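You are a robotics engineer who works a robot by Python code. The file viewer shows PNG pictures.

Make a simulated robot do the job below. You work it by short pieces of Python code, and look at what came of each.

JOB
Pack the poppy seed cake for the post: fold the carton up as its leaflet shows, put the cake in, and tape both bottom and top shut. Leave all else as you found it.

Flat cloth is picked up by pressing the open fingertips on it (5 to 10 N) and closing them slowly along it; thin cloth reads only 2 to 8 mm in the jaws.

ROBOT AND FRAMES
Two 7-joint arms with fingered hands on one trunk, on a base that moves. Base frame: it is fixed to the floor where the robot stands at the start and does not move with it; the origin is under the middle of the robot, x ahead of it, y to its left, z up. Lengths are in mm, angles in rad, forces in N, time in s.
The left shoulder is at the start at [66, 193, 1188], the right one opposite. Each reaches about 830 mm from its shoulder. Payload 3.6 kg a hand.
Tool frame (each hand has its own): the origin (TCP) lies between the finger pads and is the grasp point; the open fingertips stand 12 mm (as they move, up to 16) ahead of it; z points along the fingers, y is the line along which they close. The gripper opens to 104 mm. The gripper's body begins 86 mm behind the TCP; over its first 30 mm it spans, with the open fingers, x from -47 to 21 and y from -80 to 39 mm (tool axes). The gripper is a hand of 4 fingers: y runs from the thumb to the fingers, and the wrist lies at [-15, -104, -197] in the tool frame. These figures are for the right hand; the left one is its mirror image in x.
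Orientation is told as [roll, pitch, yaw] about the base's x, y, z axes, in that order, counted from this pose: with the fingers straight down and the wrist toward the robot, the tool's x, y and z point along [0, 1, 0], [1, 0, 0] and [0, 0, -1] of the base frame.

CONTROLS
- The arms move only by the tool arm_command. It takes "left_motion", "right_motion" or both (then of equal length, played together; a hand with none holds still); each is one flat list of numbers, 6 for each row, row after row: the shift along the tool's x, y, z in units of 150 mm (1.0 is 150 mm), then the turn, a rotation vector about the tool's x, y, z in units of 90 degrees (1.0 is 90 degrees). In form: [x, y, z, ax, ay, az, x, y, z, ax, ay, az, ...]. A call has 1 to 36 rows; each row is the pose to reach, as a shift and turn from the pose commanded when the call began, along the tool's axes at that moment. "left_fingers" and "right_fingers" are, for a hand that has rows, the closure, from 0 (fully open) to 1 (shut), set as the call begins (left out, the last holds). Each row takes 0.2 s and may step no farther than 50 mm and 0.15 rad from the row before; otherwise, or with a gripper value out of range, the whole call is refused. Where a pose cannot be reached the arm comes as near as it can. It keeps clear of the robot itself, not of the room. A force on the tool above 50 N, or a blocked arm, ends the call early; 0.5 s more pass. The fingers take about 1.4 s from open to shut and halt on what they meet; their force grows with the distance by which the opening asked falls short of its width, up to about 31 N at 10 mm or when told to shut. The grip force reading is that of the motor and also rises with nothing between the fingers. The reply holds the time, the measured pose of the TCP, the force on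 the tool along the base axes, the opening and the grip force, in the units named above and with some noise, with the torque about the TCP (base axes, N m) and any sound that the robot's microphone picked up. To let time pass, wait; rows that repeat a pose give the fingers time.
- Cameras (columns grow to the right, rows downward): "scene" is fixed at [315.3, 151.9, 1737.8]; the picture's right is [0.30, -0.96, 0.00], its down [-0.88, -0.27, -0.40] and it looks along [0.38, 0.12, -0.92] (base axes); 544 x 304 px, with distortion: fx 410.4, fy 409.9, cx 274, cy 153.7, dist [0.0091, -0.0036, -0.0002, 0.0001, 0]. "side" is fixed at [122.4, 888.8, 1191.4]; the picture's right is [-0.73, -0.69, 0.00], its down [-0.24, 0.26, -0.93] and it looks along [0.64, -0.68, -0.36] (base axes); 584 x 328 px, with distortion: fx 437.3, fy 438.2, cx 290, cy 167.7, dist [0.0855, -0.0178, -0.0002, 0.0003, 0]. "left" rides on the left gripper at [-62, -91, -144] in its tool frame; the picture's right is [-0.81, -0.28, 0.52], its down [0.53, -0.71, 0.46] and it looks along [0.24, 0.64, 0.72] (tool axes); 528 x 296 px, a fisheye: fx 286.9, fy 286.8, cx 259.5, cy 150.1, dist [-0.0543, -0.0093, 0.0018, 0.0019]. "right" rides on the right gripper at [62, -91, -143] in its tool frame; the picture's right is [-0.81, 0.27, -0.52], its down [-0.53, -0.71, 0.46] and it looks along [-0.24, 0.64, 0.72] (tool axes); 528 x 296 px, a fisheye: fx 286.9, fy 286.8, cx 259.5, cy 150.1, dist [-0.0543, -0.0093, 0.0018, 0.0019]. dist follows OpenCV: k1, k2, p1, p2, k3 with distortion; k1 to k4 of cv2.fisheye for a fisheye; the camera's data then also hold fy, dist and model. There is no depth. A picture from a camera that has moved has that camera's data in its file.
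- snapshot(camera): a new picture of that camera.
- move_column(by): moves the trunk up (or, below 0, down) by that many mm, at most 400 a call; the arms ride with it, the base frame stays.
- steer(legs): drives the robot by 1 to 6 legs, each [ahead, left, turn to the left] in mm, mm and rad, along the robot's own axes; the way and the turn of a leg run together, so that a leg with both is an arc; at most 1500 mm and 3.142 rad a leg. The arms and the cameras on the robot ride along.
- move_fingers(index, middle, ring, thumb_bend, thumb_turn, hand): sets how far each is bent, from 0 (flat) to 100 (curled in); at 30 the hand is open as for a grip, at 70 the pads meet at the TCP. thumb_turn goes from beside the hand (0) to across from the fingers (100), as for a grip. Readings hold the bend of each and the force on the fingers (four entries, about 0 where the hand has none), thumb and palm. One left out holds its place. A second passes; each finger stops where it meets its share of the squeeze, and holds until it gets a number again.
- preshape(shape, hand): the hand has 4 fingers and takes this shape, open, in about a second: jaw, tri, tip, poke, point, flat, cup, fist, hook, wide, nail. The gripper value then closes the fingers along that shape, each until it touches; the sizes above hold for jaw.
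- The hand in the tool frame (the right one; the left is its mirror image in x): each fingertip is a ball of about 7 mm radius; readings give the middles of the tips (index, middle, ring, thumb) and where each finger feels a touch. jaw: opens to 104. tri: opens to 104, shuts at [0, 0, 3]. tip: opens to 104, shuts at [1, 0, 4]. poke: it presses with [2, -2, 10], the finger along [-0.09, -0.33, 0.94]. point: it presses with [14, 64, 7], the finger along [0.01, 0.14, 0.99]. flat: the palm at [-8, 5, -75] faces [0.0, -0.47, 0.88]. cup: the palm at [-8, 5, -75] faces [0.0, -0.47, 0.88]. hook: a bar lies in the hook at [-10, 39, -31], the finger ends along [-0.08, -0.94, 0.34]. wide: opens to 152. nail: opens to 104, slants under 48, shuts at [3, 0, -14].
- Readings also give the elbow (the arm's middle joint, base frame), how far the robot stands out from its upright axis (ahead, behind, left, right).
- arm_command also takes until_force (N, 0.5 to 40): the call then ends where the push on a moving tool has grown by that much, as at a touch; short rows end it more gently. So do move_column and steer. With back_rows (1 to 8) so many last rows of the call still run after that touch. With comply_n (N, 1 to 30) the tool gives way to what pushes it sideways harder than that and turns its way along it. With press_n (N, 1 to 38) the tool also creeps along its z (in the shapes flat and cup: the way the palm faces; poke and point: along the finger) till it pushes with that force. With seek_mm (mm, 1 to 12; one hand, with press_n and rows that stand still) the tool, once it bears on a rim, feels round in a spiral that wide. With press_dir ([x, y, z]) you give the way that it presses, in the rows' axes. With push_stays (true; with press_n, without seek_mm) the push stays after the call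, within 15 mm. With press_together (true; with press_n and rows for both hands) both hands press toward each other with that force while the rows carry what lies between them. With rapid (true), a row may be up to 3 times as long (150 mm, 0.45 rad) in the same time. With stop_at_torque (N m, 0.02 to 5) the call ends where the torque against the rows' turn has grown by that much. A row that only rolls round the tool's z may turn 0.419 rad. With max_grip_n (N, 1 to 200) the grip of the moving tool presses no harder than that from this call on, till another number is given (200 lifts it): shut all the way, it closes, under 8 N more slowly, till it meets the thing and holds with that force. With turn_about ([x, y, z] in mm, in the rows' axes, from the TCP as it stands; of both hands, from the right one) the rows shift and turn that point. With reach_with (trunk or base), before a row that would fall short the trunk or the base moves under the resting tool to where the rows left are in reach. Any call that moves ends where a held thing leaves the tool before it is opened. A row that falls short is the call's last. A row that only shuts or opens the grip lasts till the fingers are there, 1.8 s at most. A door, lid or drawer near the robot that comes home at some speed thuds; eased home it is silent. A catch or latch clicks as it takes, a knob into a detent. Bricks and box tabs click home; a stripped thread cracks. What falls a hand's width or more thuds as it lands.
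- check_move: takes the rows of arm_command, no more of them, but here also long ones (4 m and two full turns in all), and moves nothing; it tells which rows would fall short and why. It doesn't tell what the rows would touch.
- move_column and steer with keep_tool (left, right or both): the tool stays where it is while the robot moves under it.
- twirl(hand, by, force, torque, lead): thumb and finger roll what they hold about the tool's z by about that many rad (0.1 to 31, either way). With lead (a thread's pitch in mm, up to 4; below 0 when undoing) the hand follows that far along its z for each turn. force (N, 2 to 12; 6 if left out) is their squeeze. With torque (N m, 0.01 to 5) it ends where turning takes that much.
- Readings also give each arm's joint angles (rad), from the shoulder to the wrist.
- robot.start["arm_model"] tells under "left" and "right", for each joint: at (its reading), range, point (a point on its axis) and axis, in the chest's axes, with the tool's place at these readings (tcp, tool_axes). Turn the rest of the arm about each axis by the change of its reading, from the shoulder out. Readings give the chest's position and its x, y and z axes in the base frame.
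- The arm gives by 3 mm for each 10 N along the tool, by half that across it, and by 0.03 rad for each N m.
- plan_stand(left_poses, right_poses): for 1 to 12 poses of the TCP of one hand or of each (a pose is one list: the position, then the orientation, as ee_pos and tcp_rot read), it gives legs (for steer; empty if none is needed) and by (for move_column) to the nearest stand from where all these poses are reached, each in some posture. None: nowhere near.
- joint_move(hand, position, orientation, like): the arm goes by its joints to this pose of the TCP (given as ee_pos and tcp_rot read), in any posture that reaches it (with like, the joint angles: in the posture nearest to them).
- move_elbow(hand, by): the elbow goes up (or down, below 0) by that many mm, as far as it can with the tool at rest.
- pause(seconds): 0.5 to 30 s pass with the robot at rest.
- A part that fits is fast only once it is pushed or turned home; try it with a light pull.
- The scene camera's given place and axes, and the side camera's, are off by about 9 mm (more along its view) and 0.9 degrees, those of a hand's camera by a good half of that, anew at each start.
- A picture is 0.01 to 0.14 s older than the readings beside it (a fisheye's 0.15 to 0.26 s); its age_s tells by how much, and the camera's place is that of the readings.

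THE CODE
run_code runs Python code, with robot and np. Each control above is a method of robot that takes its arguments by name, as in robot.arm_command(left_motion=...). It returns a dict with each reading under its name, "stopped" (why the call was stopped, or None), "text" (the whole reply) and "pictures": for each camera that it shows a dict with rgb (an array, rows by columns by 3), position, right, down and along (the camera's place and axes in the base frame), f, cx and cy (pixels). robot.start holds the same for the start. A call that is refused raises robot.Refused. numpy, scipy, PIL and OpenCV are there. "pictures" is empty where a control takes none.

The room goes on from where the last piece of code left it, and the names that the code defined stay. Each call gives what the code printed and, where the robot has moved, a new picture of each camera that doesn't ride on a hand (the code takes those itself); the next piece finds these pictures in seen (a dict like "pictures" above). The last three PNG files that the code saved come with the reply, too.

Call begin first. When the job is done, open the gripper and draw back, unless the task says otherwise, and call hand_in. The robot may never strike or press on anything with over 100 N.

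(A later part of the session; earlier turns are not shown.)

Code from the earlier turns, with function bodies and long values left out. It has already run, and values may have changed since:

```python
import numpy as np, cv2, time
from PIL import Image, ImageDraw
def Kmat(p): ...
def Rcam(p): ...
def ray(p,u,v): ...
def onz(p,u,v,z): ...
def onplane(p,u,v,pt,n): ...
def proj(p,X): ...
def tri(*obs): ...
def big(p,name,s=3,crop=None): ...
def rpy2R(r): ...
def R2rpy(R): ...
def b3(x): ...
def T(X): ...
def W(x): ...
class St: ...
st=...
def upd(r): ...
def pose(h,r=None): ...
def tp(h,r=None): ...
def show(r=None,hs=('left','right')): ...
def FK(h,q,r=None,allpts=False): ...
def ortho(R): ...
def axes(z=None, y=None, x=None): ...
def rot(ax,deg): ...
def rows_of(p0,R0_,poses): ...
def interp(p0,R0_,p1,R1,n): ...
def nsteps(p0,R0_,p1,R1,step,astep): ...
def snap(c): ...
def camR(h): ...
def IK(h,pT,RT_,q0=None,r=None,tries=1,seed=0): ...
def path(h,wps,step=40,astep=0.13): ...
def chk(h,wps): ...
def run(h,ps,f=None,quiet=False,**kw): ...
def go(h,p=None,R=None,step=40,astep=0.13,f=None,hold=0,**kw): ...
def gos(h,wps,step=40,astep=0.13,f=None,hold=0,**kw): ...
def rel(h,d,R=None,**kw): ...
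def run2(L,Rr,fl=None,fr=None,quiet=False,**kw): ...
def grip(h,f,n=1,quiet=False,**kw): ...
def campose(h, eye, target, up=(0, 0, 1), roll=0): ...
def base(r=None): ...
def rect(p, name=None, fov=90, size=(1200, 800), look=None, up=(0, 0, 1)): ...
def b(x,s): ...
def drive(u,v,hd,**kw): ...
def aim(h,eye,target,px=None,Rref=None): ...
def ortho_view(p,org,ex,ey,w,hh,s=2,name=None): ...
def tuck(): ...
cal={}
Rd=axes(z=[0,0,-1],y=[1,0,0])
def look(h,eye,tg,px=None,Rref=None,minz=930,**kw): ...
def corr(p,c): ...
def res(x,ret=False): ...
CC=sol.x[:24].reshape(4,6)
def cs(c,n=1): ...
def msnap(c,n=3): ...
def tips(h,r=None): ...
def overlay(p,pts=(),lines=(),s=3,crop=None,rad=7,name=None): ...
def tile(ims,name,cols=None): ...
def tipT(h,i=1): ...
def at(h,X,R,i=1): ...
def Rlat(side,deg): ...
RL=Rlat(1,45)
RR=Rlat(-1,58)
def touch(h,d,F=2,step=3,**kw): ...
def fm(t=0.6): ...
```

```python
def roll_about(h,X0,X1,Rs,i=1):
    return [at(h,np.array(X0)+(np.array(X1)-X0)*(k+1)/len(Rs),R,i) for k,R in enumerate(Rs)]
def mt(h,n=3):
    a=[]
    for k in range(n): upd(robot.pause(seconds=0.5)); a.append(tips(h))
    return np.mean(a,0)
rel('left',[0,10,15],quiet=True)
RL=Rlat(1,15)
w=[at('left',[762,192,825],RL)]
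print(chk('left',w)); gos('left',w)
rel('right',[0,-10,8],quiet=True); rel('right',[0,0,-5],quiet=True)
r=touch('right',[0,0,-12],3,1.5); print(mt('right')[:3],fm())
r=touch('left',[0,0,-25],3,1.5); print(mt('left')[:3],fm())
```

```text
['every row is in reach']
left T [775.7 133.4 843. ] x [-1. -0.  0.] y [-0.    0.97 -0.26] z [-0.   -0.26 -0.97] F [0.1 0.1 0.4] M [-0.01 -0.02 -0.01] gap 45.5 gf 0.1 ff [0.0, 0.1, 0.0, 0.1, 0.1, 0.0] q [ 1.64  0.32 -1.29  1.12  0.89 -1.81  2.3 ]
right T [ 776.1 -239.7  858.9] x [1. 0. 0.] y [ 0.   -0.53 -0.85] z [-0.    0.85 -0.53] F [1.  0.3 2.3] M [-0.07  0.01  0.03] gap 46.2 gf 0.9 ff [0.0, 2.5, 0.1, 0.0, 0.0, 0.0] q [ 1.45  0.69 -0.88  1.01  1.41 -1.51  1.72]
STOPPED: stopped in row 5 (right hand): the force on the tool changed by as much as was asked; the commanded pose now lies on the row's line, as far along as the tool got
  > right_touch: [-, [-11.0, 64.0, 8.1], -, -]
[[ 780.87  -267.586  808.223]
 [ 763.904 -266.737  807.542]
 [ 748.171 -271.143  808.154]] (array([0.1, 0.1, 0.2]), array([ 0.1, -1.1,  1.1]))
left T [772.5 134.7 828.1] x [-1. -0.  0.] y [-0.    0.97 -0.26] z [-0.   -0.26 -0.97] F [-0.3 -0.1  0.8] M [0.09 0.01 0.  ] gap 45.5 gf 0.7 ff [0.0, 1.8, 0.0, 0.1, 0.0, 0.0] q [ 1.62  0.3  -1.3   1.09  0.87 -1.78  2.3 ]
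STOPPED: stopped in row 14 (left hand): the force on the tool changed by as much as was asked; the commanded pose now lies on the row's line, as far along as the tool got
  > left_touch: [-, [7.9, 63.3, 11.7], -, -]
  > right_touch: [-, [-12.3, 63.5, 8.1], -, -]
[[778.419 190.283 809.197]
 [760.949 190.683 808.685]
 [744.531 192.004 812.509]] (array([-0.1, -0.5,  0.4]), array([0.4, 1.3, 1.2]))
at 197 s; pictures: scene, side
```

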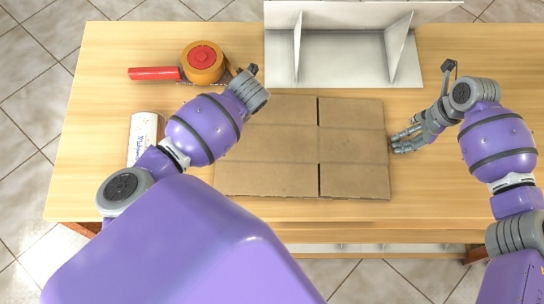

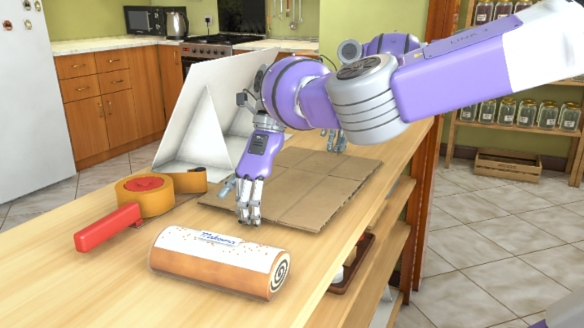

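```python
rel('left',[2,0,0.3],quiet=True)
r=touch('left',[0,-35,0],5,2); show(); print(mt('left')[:3],mt('right')[:3],fm())
tile([overlay(cs('left'),s=2),overlay(cs('right'),s=2)],'a.png',1)
```

```text
left T [775.9 104.9 827.4] x [-1.   -0.01  0.  ] y [-0.01  0.97 -0.25] z [-0.   -0.25 -0.97] F [ 0.4  1.1 -0.4] M [ 0.    0.01 -0.04] gap 44.7 gf 0.5 ff [0.1, 0.7, 0.0, 0.0, 0.0, 0.0] q [ 1.62  0.22 -1.29  1.02  0.86 -1.78  2.31]
STOPPED: stopped in row 18 (left hand): the force on the tool changed by as much as was asked; the commanded pose now lies on the row's line, as far along as the tool got
  > left_touch: [-, [10.3, 53.0, 6.0], -, -]
  > right_touch: [[7.4, 68.5, 4.9], [-11.7, 57.2, 10.0], -, -]
left T [775.9 104.9 827.4] x [-1.   -0.01  0.  ] y [-0.01  0.97 -0.25] z [-0.   -0.25 -0.97] F [ 0.4  1.1 -0.4] M [ 0.    0.01 -0.04] gap 44.7 gf 0.5 ff [0.1, 0.7, 0.0, 0.0, 0.0, 0.0] q [ 1.62  0.22 -1.29  1.02  0.86 -1.78  2.31]
right T [ 774.9 -242.9  859.6] x [ 1. -0.  0.] y [ 0.   -0.54 -0.84] z [ 0.    0.84 -0.54] F [-1.4 -2.2  2.6] M [-0.18  0.01 -0.02] gap 44.0 gf 2.5 ff [2.7, 1.3, 0.0, 0.1, 0.0, 0.0] q [ 1.46  0.7  -0.88  1.01  1.4  -1.52  1.73]
STOPPED: stopped in row 18 (left hand): the force on the tool changed by as much as was asked; the commanded pose now lies on the row's line, as far along as the tool got
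  > left_touch: [-, [10.3, 53.0, 6.0], -, -]
  > right_touch: [[7.4, 68.5, 4.9], [-11.7, 57.2, 10.0], -, -]
[[783.098 162.141 810.809]
 [766.629 161.056 809.711]
 [749.301 162.493 812.159]] [[ 781.319 -267.25   812.203]
 [ 765.428 -270.368  807.639]
 [ 748.989 -273.243  809.596]] (array([0.2, 2.6, 0.2]), array([-0.2, -1.8,  3.4]))
at 207 s; pictures: scene, side, a.png
```

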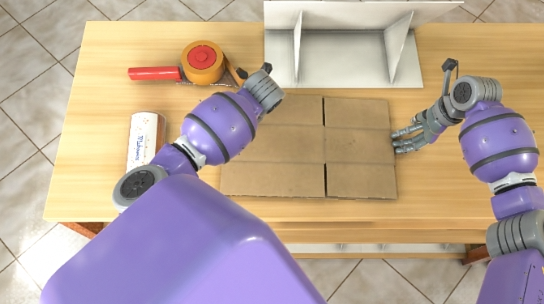

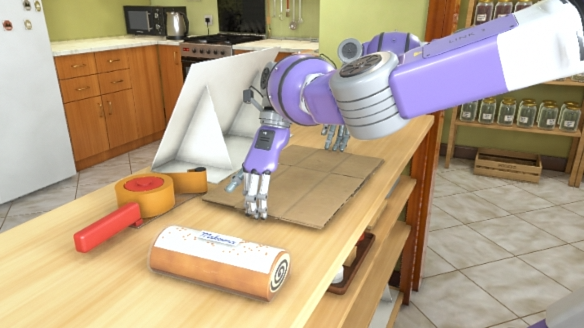

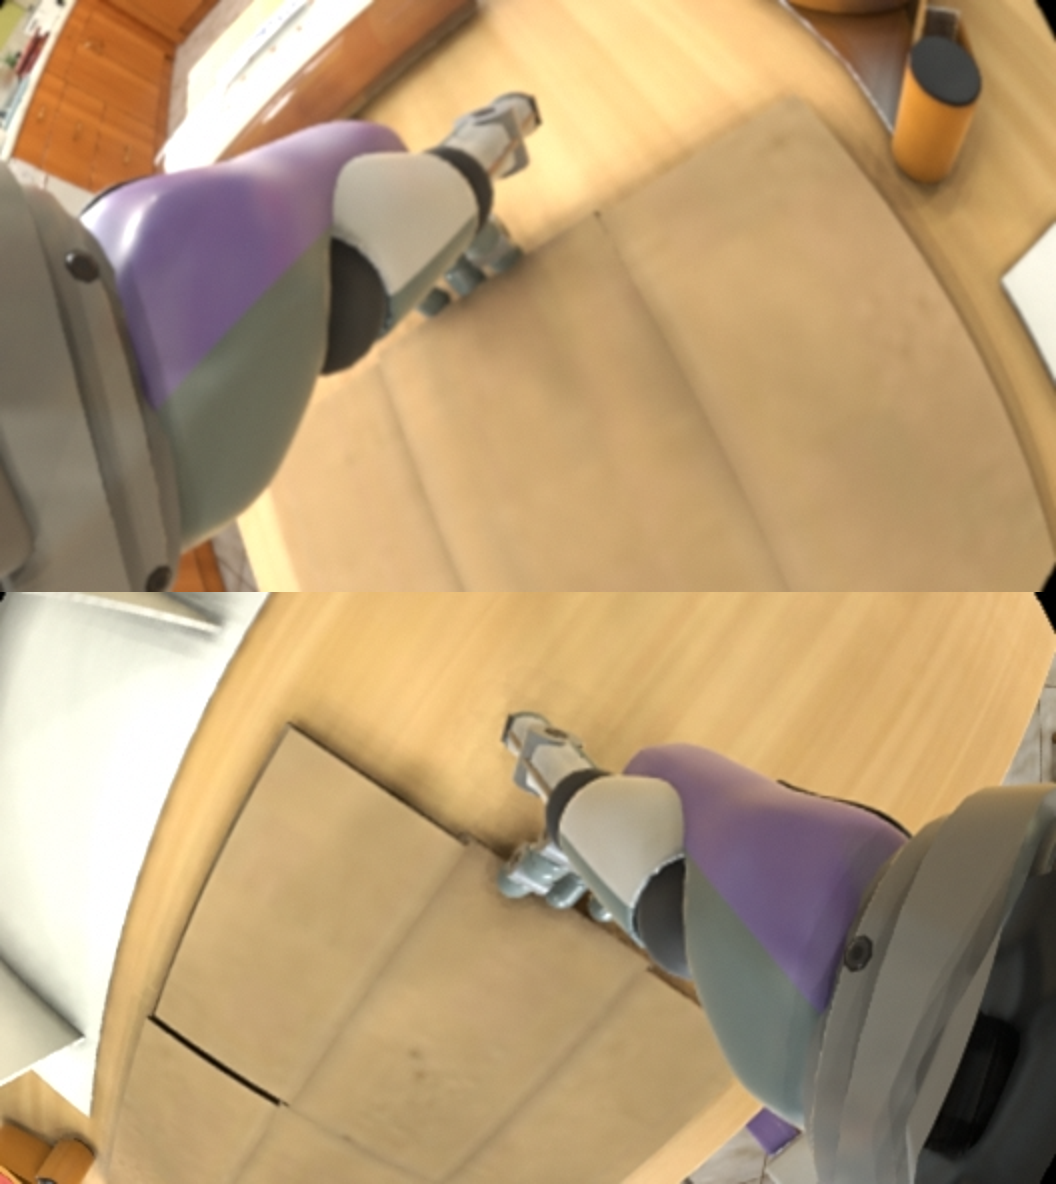

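```python
p,R=tp('left'); t0=np.array([11,60,4.]); X0=p+R@t0; print(X0)
ps=roll_about('left',X0,X0+[0,-5,0.5],[Rlat(1,a) for a in np.linspace(17,55,20)],i=t0)
r=run('left',ps); print(mt('left')[:3],mt('right')[:3],fm()); show()
tile([overlay(cs('left'),s=2),overlay(cs('right'),s=2)],'a.png',1)
big(cs('side'),'b.png',5,crop=(170,130,400,250))
```

```text
[764.178 163.027 807.603]
left T [775.4 128.1 859.5] x [-1.    0.01 -0.  ] y [ 0.01  0.58 -0.81] z [-0.   -0.81 -0.58] F [-1.   2.9  0.5] M [ 0.14 -0.02 -0.02] gap 45.6 gf 1.9 ff [0.8, 3.1, 0.1, 0.1, 0.0, 0.0] q [ 1.44  0.53 -0.89  1.18  1.25 -1.53  2.02]
  > left_touch: [[-5.1, 56.5, 5.9], [19.3, 59.7, 6.2], -, -]
  > right_touch: [[5.2, 68.6, 4.0], [-9.0, 58.1, 10.6], -, -]
[[781.128 160.349 809.636]
 [764.199 160.348 808.256]
 [748.058 161.451 811.377]] [[ 782.238 -269.694  812.282]
 [ 766.657 -272.627  808.671]
 [ 750.482 -275.431  809.87 ]] (array([-0.8,  4.6, -0.5]), array([ 0.3, -2.8,  3.8]))
left T [775.1 127.6 859.5] x [-1.  0. -0.] y [ 0.    0.58 -0.81] z [-0.   -0.81 -0.58] F [-0.8  4.6 -0.5] M [ 0.29  0.02 -0.05] gap 48.1 gf 3.8 ff [3.1, 3.5, 0.0, 0.0, 0.0, 0.0] q [ 1.44  0.53 -0.89  1.19  1.25 -1.53  2.03]
right T [ 775.7 -242.5  860.9] x [1. 0. 0.] y [ 0.   -0.54 -0.84] z [ 0.    0.84 -0.54] F [ 0.3 -2.8  3.8] M [-0.29 -0.02  0.01] gap 47.1 gf 0.1 ff [0.0, 0.0, 0.0, 0.0, 0.1, 0.1] q [ 1.46  0.7  -0.88  1.02  1.4  -1.52  1.73]
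  > left_touch: [[-1.9, 53.6, 7.8], [8.8, 55.7, 9.0], -, -]
at 217 s; pictures: scene, side, a.png, b.png
```

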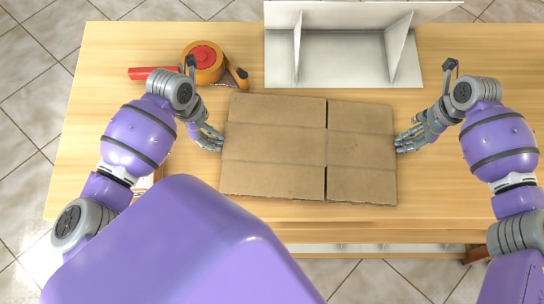

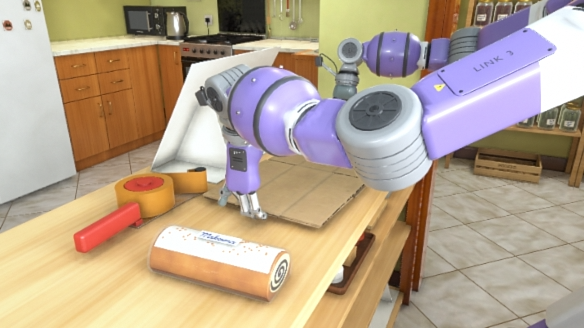

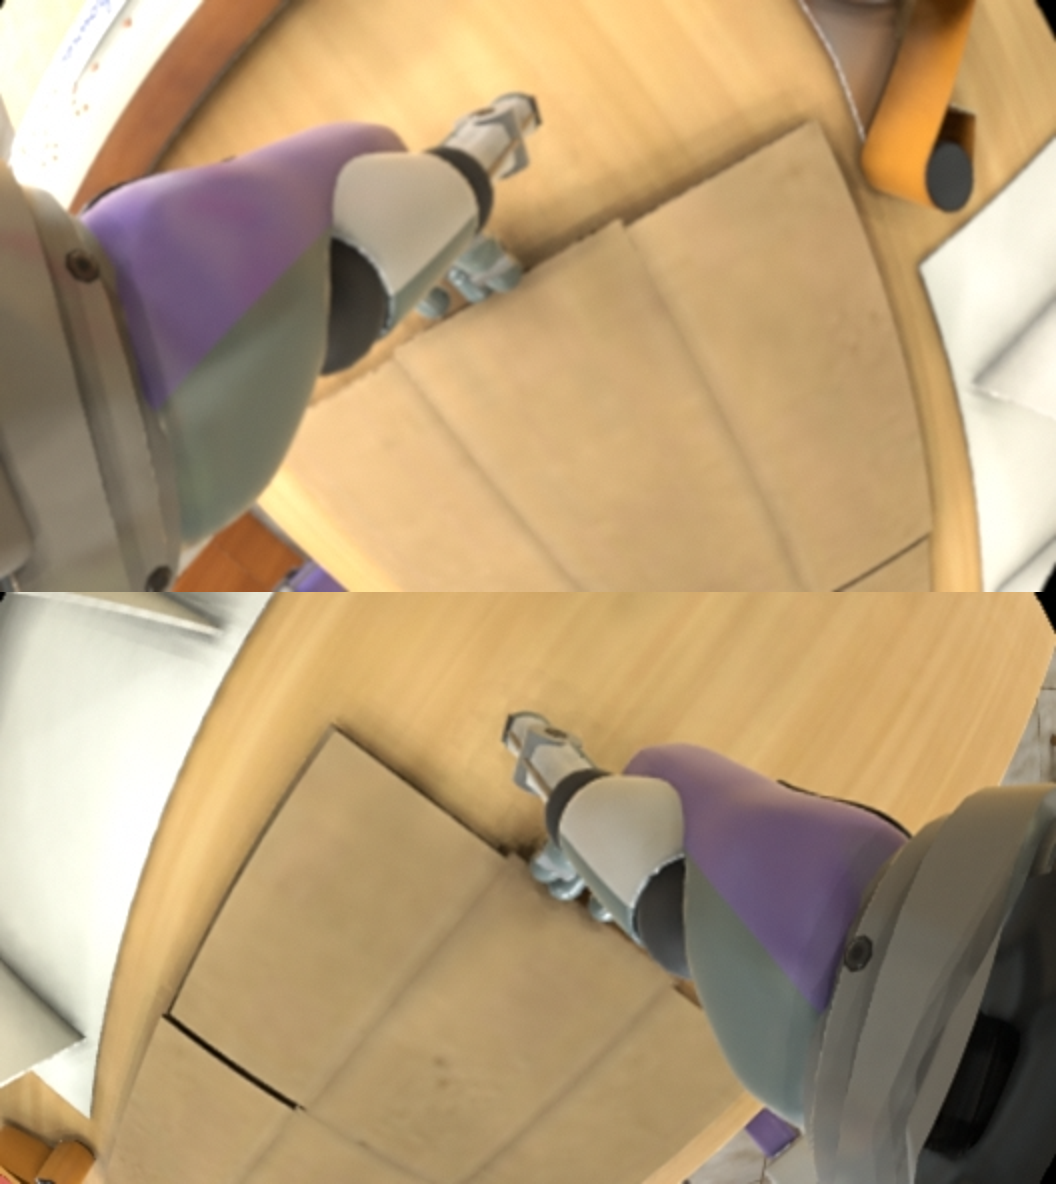

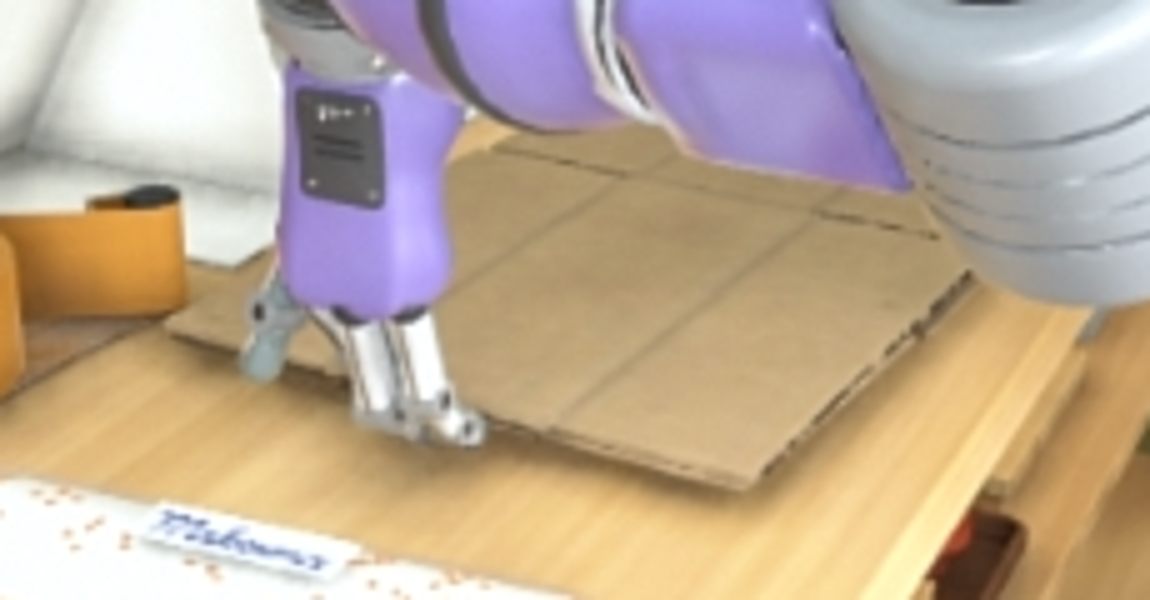

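```python
run2(path('left',[(tp('left')[0]+[0,15,3],None),(tp('left')[0]+[0,15,110],None)],20),path('right',[(tp('right')[0]+[0,-12,8],None),(tp('right')[0]+[0,-12,110],None)],20))
S0=corr(cal['S'],CC[0])
for k,(a,z) in {'tab FL':((260,63),800),'tab NL':((130,652),800),'tab NR':((1630,654),800),'cake n':((423,570),860),'cake f':((440,336),860),'handle e':((387,215),845),'handle s':((538,213),845)}.items(): print(k,T(onz(S0,b3(a[0]),b3(a[1]),z)))
h9=r'''
def top(p,z,u0=520,u1=1000,v0=330,v1=-420,s=2,name='a.png',grid=50):
    im=Image.fromarray(ortho_view(p,[u1,v0,z],[0,-1,0],[-1,0,0],v0-v1,u1-u0,s)); d=ImageDraw.Draw(im)
    for u in range(int(np.ceil(u0/grid)*grid),int(u1)+1,grid):
        for v in range(int(np.ceil(v1/grid)*grid),int(v0)+1,grid):
            x,y=(v0-v)*s,(u1-u)*s; d.line([x-3,y,x+3,y],fill=(0,0,255)); d.line([x,y-3,x,y+3],fill=(0,0,255))
        d.text((2,(u1-u)*s-5),str(u),fill=(0,0,160))
    for v in range(int(np.ceil(v1/grid)*grid),int(v0)+1,grid): d.text(((v0-v)*s-8,2),str(v),fill=(0,0,160))
    if name: im.save(name)
    return im
'''
exec(h9); open('helpers.py','a').write(h9)
top(cs('scene'),809)
```

```text
left T [774.4 141.9 969.3] x [-1.  0. -0.] y [ 0.    0.58 -0.82] z [ 0.   -0.82 -0.58] F [0.3 0.5 0.2] M [0.02 0.02 0.03] gap 45.9 gf 0.1 ff [0.0, 0.0, 0.0, 0.0, 0.0, 0.0] q [ 1.6   0.59 -0.84  1.29  1.35 -1.73  2.12]
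right T [ 776.  -255.4  969.9] x [ 1. -0.  0.] y [ 0.   -0.54 -0.84] z [ 0.    0.84 -0.54] F [ 0.6 -0.6 -0.6] M [-0.01  0.    0.03] gap 45.2 gf 0.1 ff [0.0, 0.0, 0.1, 0.0, 0.0, 0.1] q [ 1.61  0.75 -0.82  1.1   1.44 -1.74  1.82]
tab FL [1137.659  556.111  800.   ]
tab NL [575.841 550.845 800.   ]
tab NR [ 586.475 -596.128  800.   ]
cake n [624.029 320.132 860.   ]
cake f [818.284 332.458 860.   ]
handle e [941.236 396.367 845.   ]
handle s [945.655 270.26  845.   ]
at 219 s; pictures: scene, side, a.png
```

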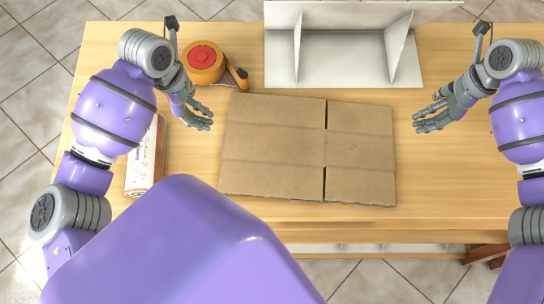

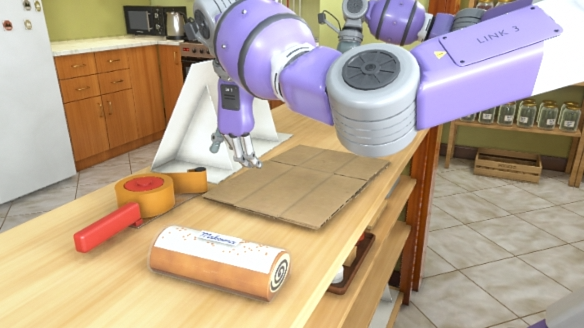

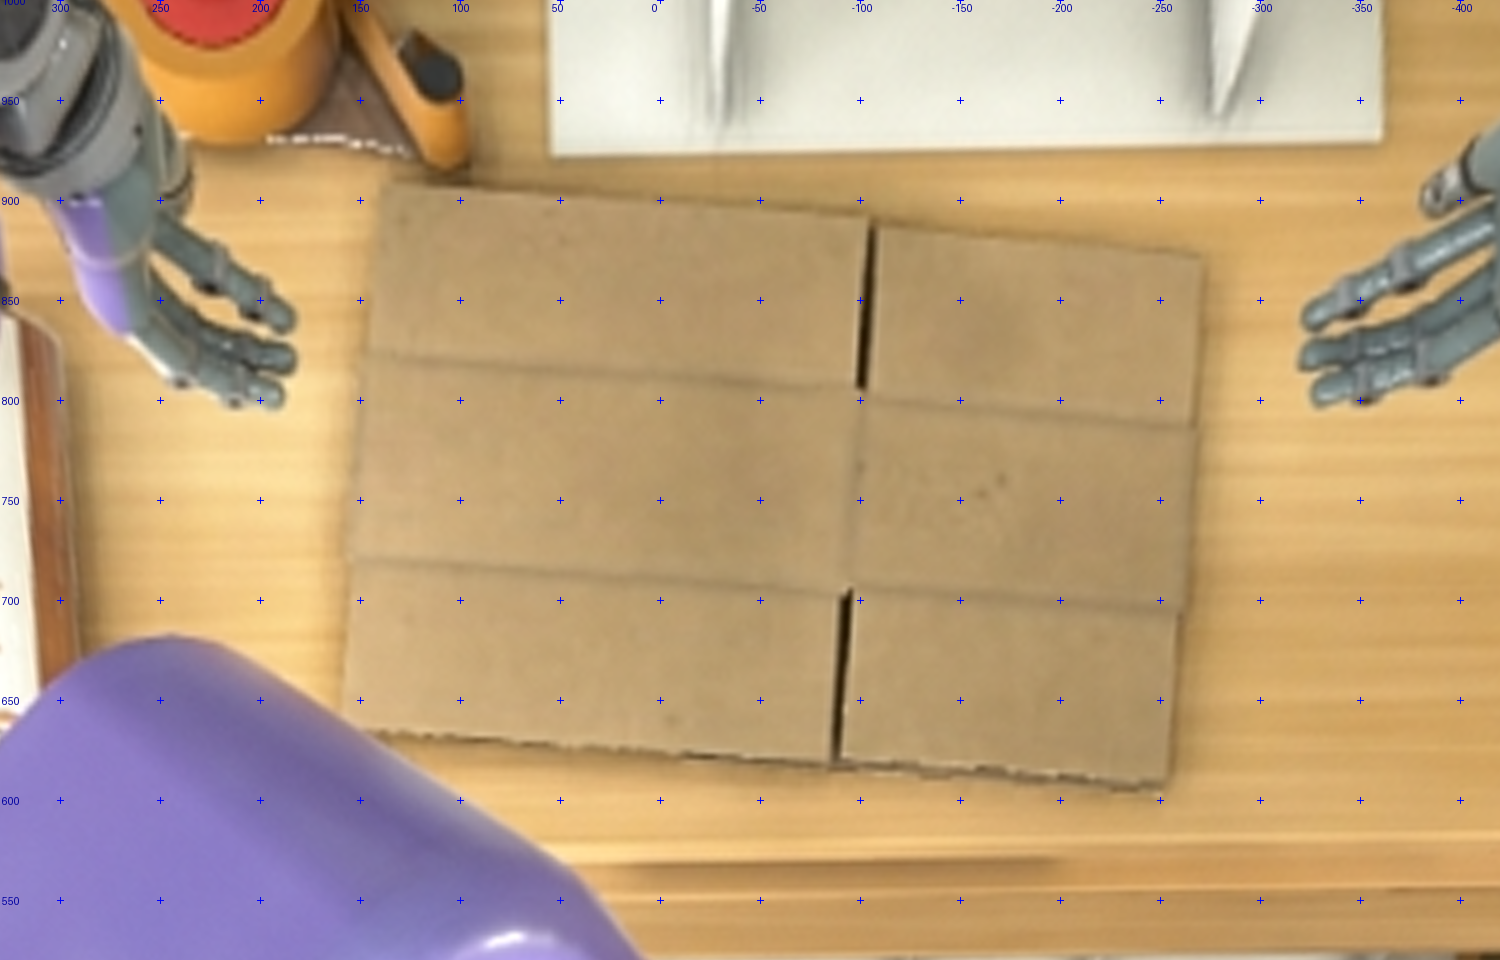

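```python
RL=Rlat(1,45);RR=Rlat(-1,45)
wl=[at('left',[775,60,900],RL),at('left',[775,30,828],RL)]; wr=[at('right',[755,-240,900],RR),at('right',[755,-225,822],RR)]
print(chk('left',wl),chk('right',wr))
run2(path('left',wl),path('right',wr),quiet=True)
r=touch('right',[0,0,-16],3,1.5); print(mt('right',2)[:3])
r=touch('left',[0,0,-22],3,1.5); print(mt('left',2)[:3],fm())
```

```text
['every row is in reach'] ['every row is in reach']
right T [ 767.7 -186.   861.2] x [ 1.  0. -0.] y [-0.   -0.71 -0.71] z [-0.    0.71 -0.71] F [ 0.3 -0.1  2.5] M [-0.08 -0.01  0.02] gap 45.6 gf 1.3 ff [0.1, 2.5, 0.0, 0.1, 0.0, 0.1] q [ 1.49  0.64 -0.98  1.25  1.22 -1.59  2.04]
STOPPED: stopped in row 7 (right hand): the force on the tool changed by as much as was asked; the commanded pose now lies on the row's line, as far along as the tool got
  > right_touch: [-, [-6.8, 61.9, 13.5], -, -]
[[ 771.717 -224.615  818.054]
 [ 755.513 -223.346  816.117]
 [ 739.716 -227.311  817.733]]
left T [785.3  -9.4 865.5] x [-1.  0.  0.] y [ 0.    0.71 -0.71] z [-0.   -0.71 -0.71] F [-0.1  0.4  5.6] M [ 0.15  0.02 -0.01] gap 45.1 gf 2.7 ff [0.0, 5.2, 0.0, 0.0, 0.1, 0.0] q [ 1.59  0.18 -1.06  1.02  1.09 -1.58  2.27]
STOPPED: stopped in row 9 (left hand): the force on the tool changed by as much as was asked; the commanded pose now lies on the row's line, as far along as the tool got
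  > left_touch: [-, [8.4, 61.7, 12.2], -, -]
  > right_touch: [-, [-12.3, 56.8, 13.9], -, -]
[[792.507  30.747 821.864]
 [775.403  30.291 819.837]
 [758.964  32.704 823.145]] (array([-0.2,  0.2,  2.5]), array([0.1, 1. , 2. ]))
at 228 s; pictures: scene, side
```

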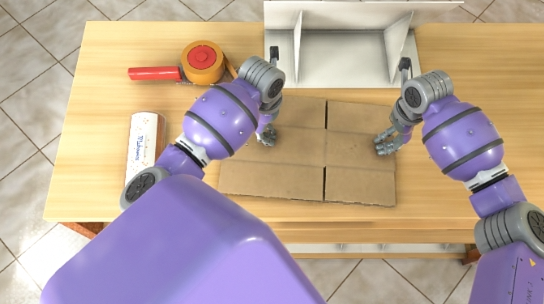

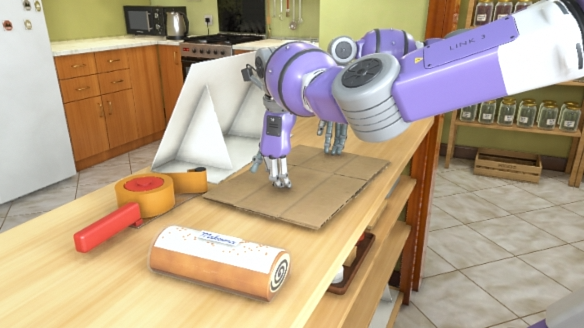

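```python
pl_,_=tp('left');pr_,_=tp('right')
L=path('left',[(pl_+[-100,-8,-1],None,16)]);R_=path('right',[(pr_+[-82,-8,-1],None,16)])
r=run2(L,R_)
top(cs('scene'),809,u0=480)
```

```text
left T [685.6 -17.1 864.4] x [-1.  0.  0.] y [ 0.    0.7  -0.71] z [-0.   -0.71 -0.7 ] F [-1.2 -0.9  2.3] M [0.07 0.1  0.04] gap 46.4 gf 2.2 ff [0.0, 4.0, 0.0, 0.0, 0.0, 0.0] q [ 1.42  0.36 -1.07  1.6   1.07 -1.68  2.6 ]
right T [ 683.5 -192.8  859.8] x [ 1. -0. -0.] y [-0.   -0.71 -0.71] z [-0.    0.71 -0.71] F [-1.7 -1.   3.4] M [-0.19  0.1  -0.05] gap 45.6 gf 2.1 ff [0.0, 3.2, 0.1, 0.0, 0.0, 0.1] q [ 1.31  0.86 -0.93  1.69  1.25 -1.59  2.24]
  > left_touch: [-, [5.7, 62.1, 7.4], -, -]
  > right_touch: [-, [-8.0, 62.6, 11.0], -, -]
at 231 s; pictures: scene, side, a.png
```

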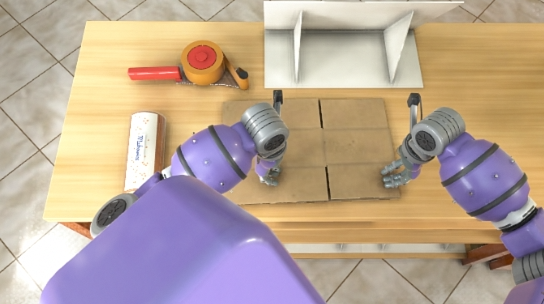

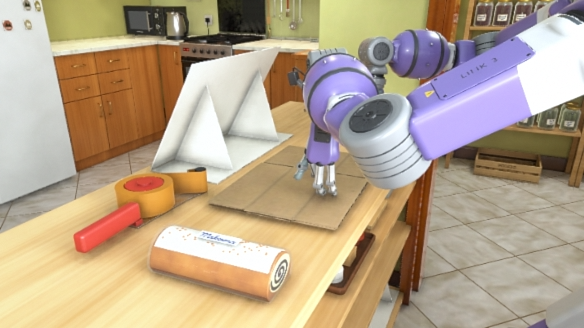

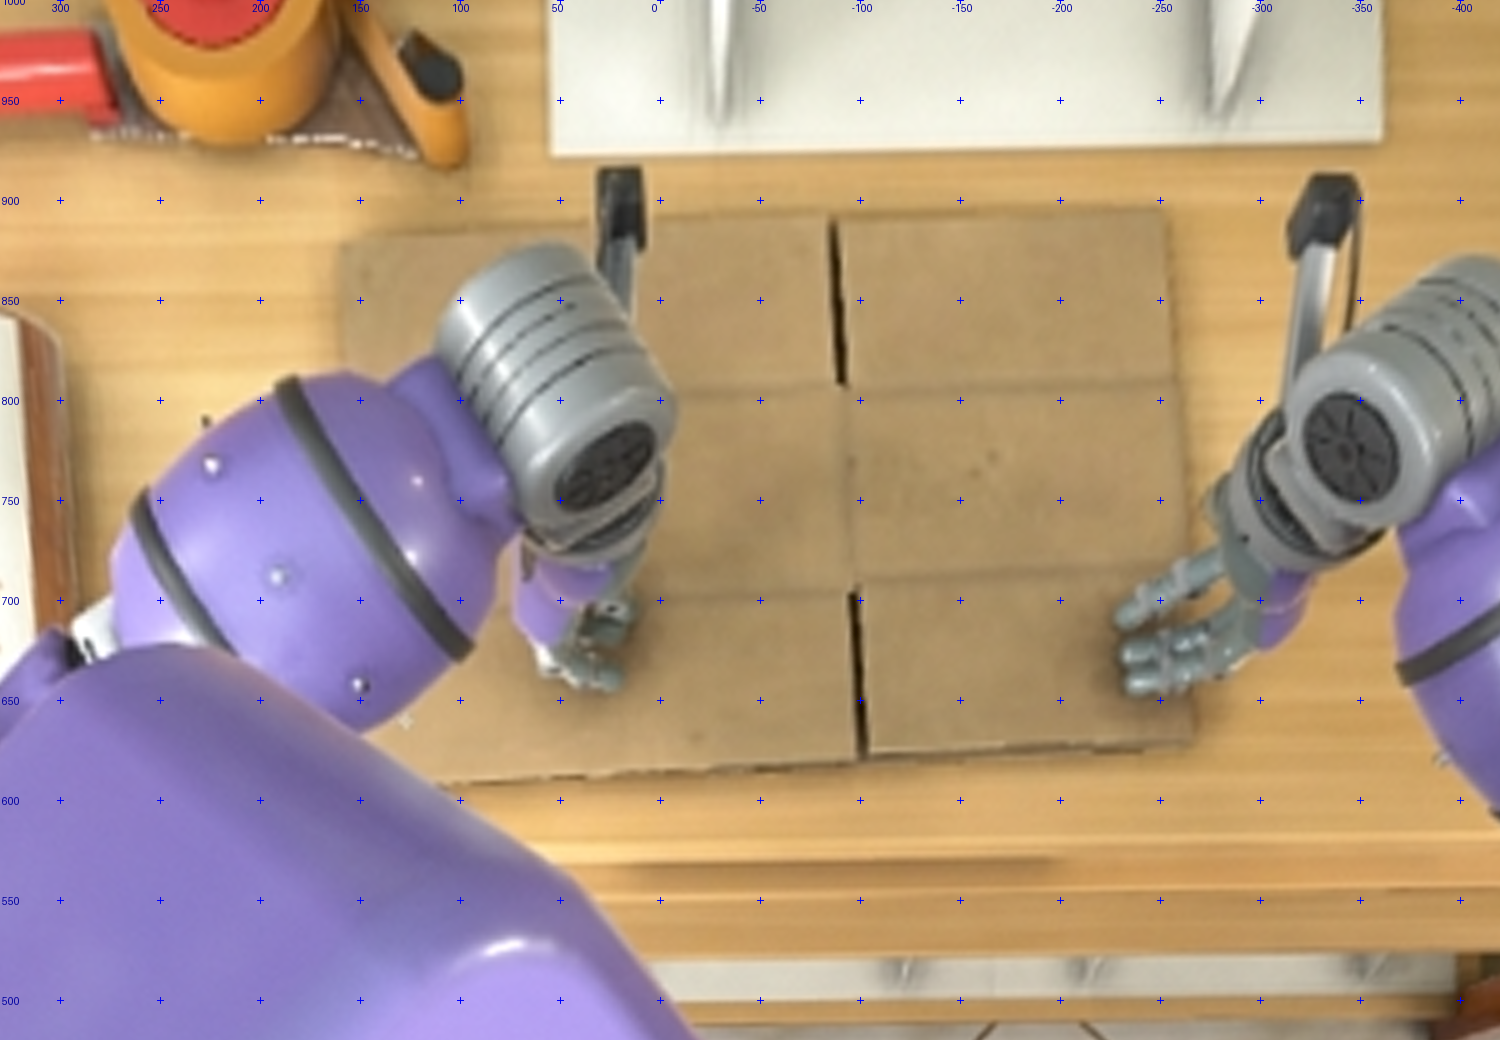

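```python
run2(path('left',[(tp('left')[0]+[0,0,60],None)],20),path('right',[(tp('right')[0]+[0,0,60],None)],20),quiet=True)
Rp=rot([0,1,0],-5)@Rd
wl=[at('left',[880,40,900],Rp),at('left',[905,30,850],Rp)]; wr=[at('right',[880,-190,900],Rp),at('right',[910,-180,850],Rp)]
print(chk('left',wl),chk('right',wr))
run2(path('left',wl),path('right',wr))
print(tips('left'),tips('right'))
top(cs('scene'),809,u0=480)
tile([overlay(cs('left'),s=2),overlay(cs('right'),s=2)],'b.png',1)
```

```text
['every row is in reach'] ['every row is in reach']
left T [846.5  20.6 850.3] x [0. 1. 0.] y [ 1.   -0.    0.09] z [ 0.09  0.   -1.  ] F [ 0.2 -0.1  0.6] M [-0.01  0.    0.01] gap 46.3 gf 0.1 ff [0.1, 0.0, 0.0, 0.0, 0.1, 0.0] q [ 1.71  0.28 -1.54  1.22  0.61 -1.05  1.2 ]
right T [ 851.1 -168.4  849.6] x [-0.  1. -0.] y [1.   0.   0.09] z [ 0.09 -0.   -1.  ] F [-0.3 -0.9 -0.3] M [0.   0.01 0.03] gap 45.6 gf 0.0 ff [0.0, 0.1, 0.0, 0.1, 0.0, 0.0] q [ 1.56  0.61 -1.29  1.35  0.65 -0.96  0.9 ]
[[902.352  14.712 850.988]
 [905.55   32.406 851.497]
 [904.971  48.198 856.194]
 [898.955 -19.386 902.523]] [[ 907.685 -161.75   852.208]
 [ 910.252 -179.643  851.274]
 [ 910.931 -194.43   854.584]
 [ 904.417 -128.015  901.823]]
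at 236 s; pictures: scene, side, a.png, b.png
```

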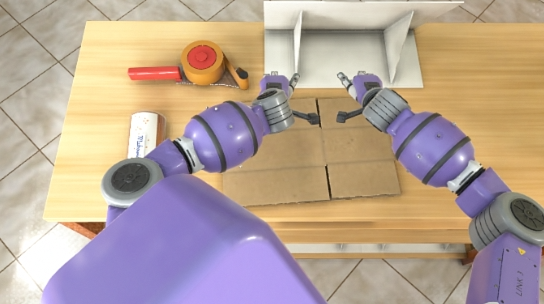

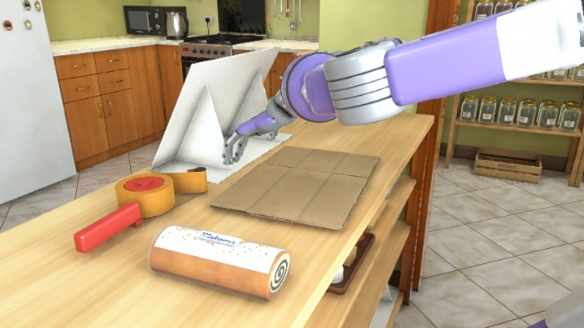

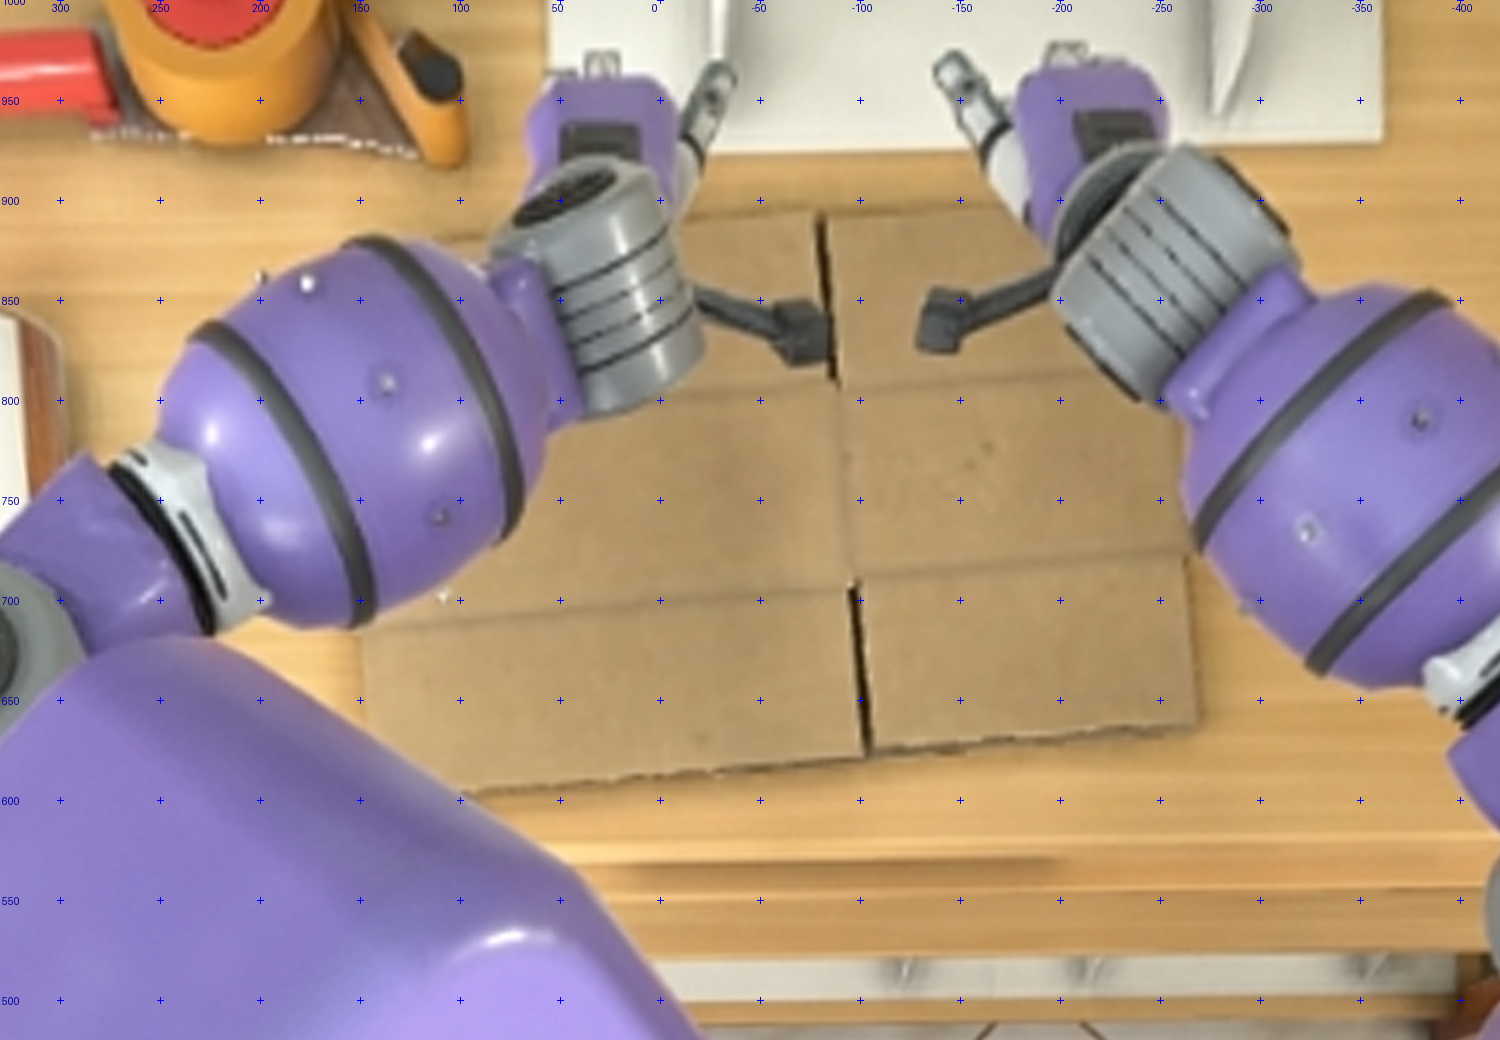

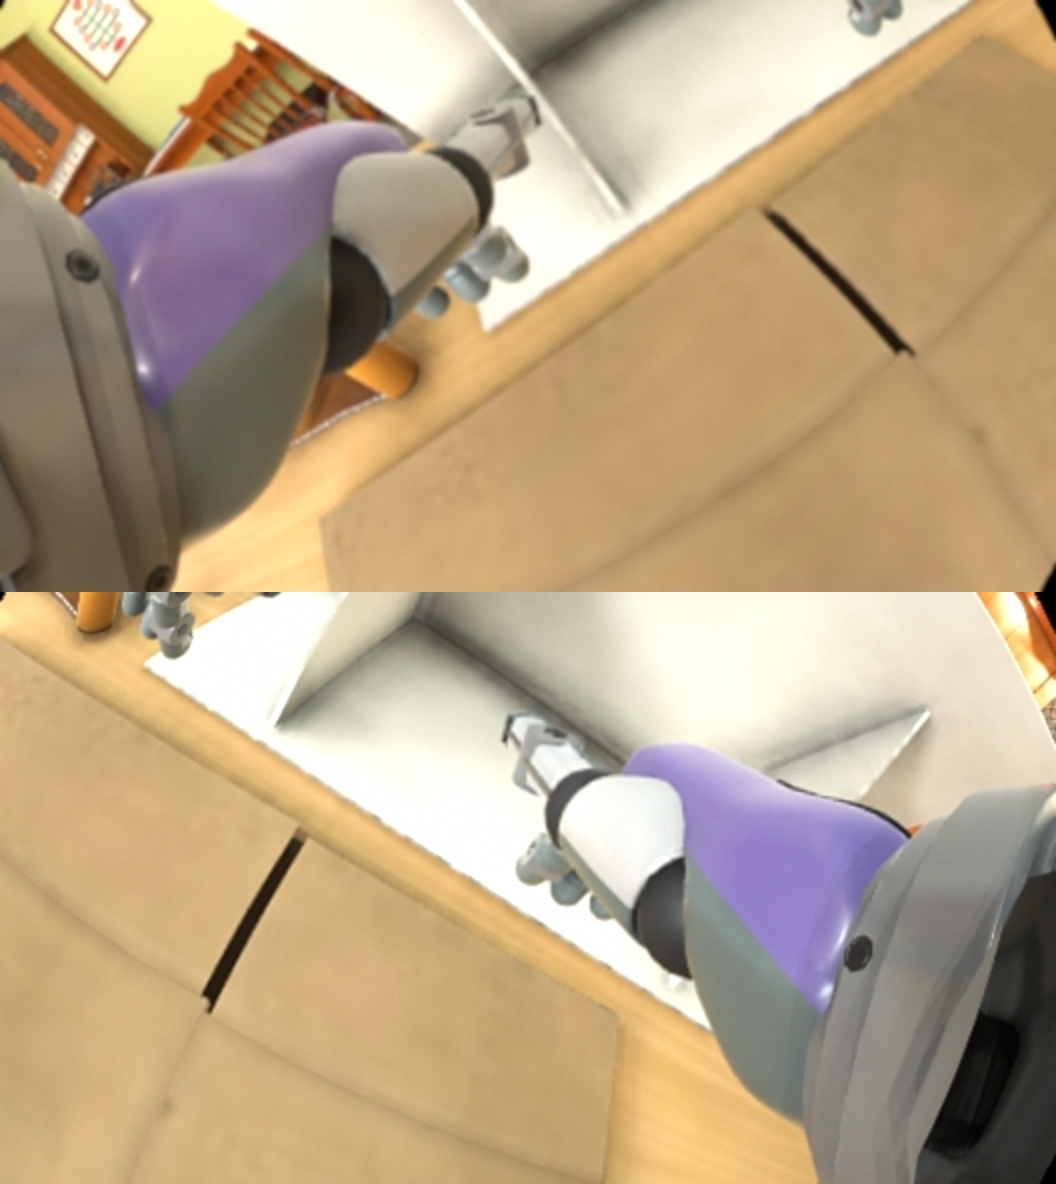

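```python
go('right',*at('right',[915,-175,822],Rp),quiet=True); go('left',*at('left',[900,30,822],Rp),quiet=True)
r=touch('right',[0,0,-16],2.5,1.5); print(mt('right',1)[:3]); rel('right',[0,0,1.5],quiet=True)
r=touch('left',[0,0,-16],2.5,1.5); print(mt('left',1)[:3]); rel('left',[0,0,1.5],quiet=True)
if tips('left')[1,2]<812 and tips('right')[1,2]<812:
    pl_,_=tp('left');pr_,_=tp('right'); ul=tips('left')[1,0];ur=tips('right')[1,0]
    r=run2(path('left',[(pl_+[800-ul,0,0],None,18)]),path('right',[(pr_+[800-ur,0,0],None,18)]))
top(cs('scene'),809,u0=480)
```

```text
right T [ 855.7 -163.   805.1] x [0.01 1.   0.  ] y [ 1.   -0.01  0.09] z [ 0.09  0.   -1.  ] F [-0.2 -0.3  0.3] M [-0.01 -0.02 -0.01] gap 45.6 gf 0.8 ff [0.0, 0.4, 0.0, 0.1, 0.0, 0.0] q [ 1.5   0.55 -1.29  1.23  0.58 -0.87  0.92]
STOPPED: stopped in row 11 (right hand): the force on the tool changed by as much as was asked; the commanded pose now lies on the row's line, as far along as the tool got
  > right_touch: [-, [-10.9, 62.9, 11.4], -, -]
[[ 913.038 -157.341  808.972]
 [ 914.243 -175.537  806.688]
 [ 915.975 -190.068  811.094]]
left T [841.6  17.6 806.8] x [-0.  1.  0.] y [1.   0.   0.09] z [ 0.09  0.   -1.  ] F [-0.6  1.3  1.4] M [ 0.01 -0.08  0.06] gap 45.8 gf 0.6 ff [0.1, 1.4, 0.0, 0.1, 0.0, 0.1] q [ 1.63  0.25 -1.55  1.16  0.53 -0.99  1.24]
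  > left_touch: [-, [9.4, 62.2, 12.0], -, -]
[[898.478  11.574 808.984]
 [900.503  27.88  808.405]
 [899.852  45.57  812.803]]
left T [741.5  18.2 807. ] x [-0.  1.  0.] y [1.   0.   0.09] z [ 0.09  0.   -1.  ] F [-0.7 -0.5 -0.6] M [-0.02  0.01 -0.02] gap 45.0 gf 0.1 ff [0.0, 0.1, 0.1, 0.0, 0.0, 0.0] q [ 1.57  0.42 -1.6   1.66  0.39 -1.25  1.47]
right T [ 740.3 -164.   808.2] x [0.01 1.   0.  ] y [ 1.   -0.01  0.09] z [ 0.09  0.   -1.  ] F [0.9 0.1 1. ] M [-0.01 -0.06  0.01] gap 44.8 gf 0.8 ff [0.1, 0.8, 0.1, 0.0, 0.1, 0.0] q [ 1.34  0.8  -1.28  1.8   0.39 -1.09  1.18]
  > right_touch: [-, [-11.2, 55.0, 6.5], -, -]
at 249 s; pictures: scene, side, a.png
```

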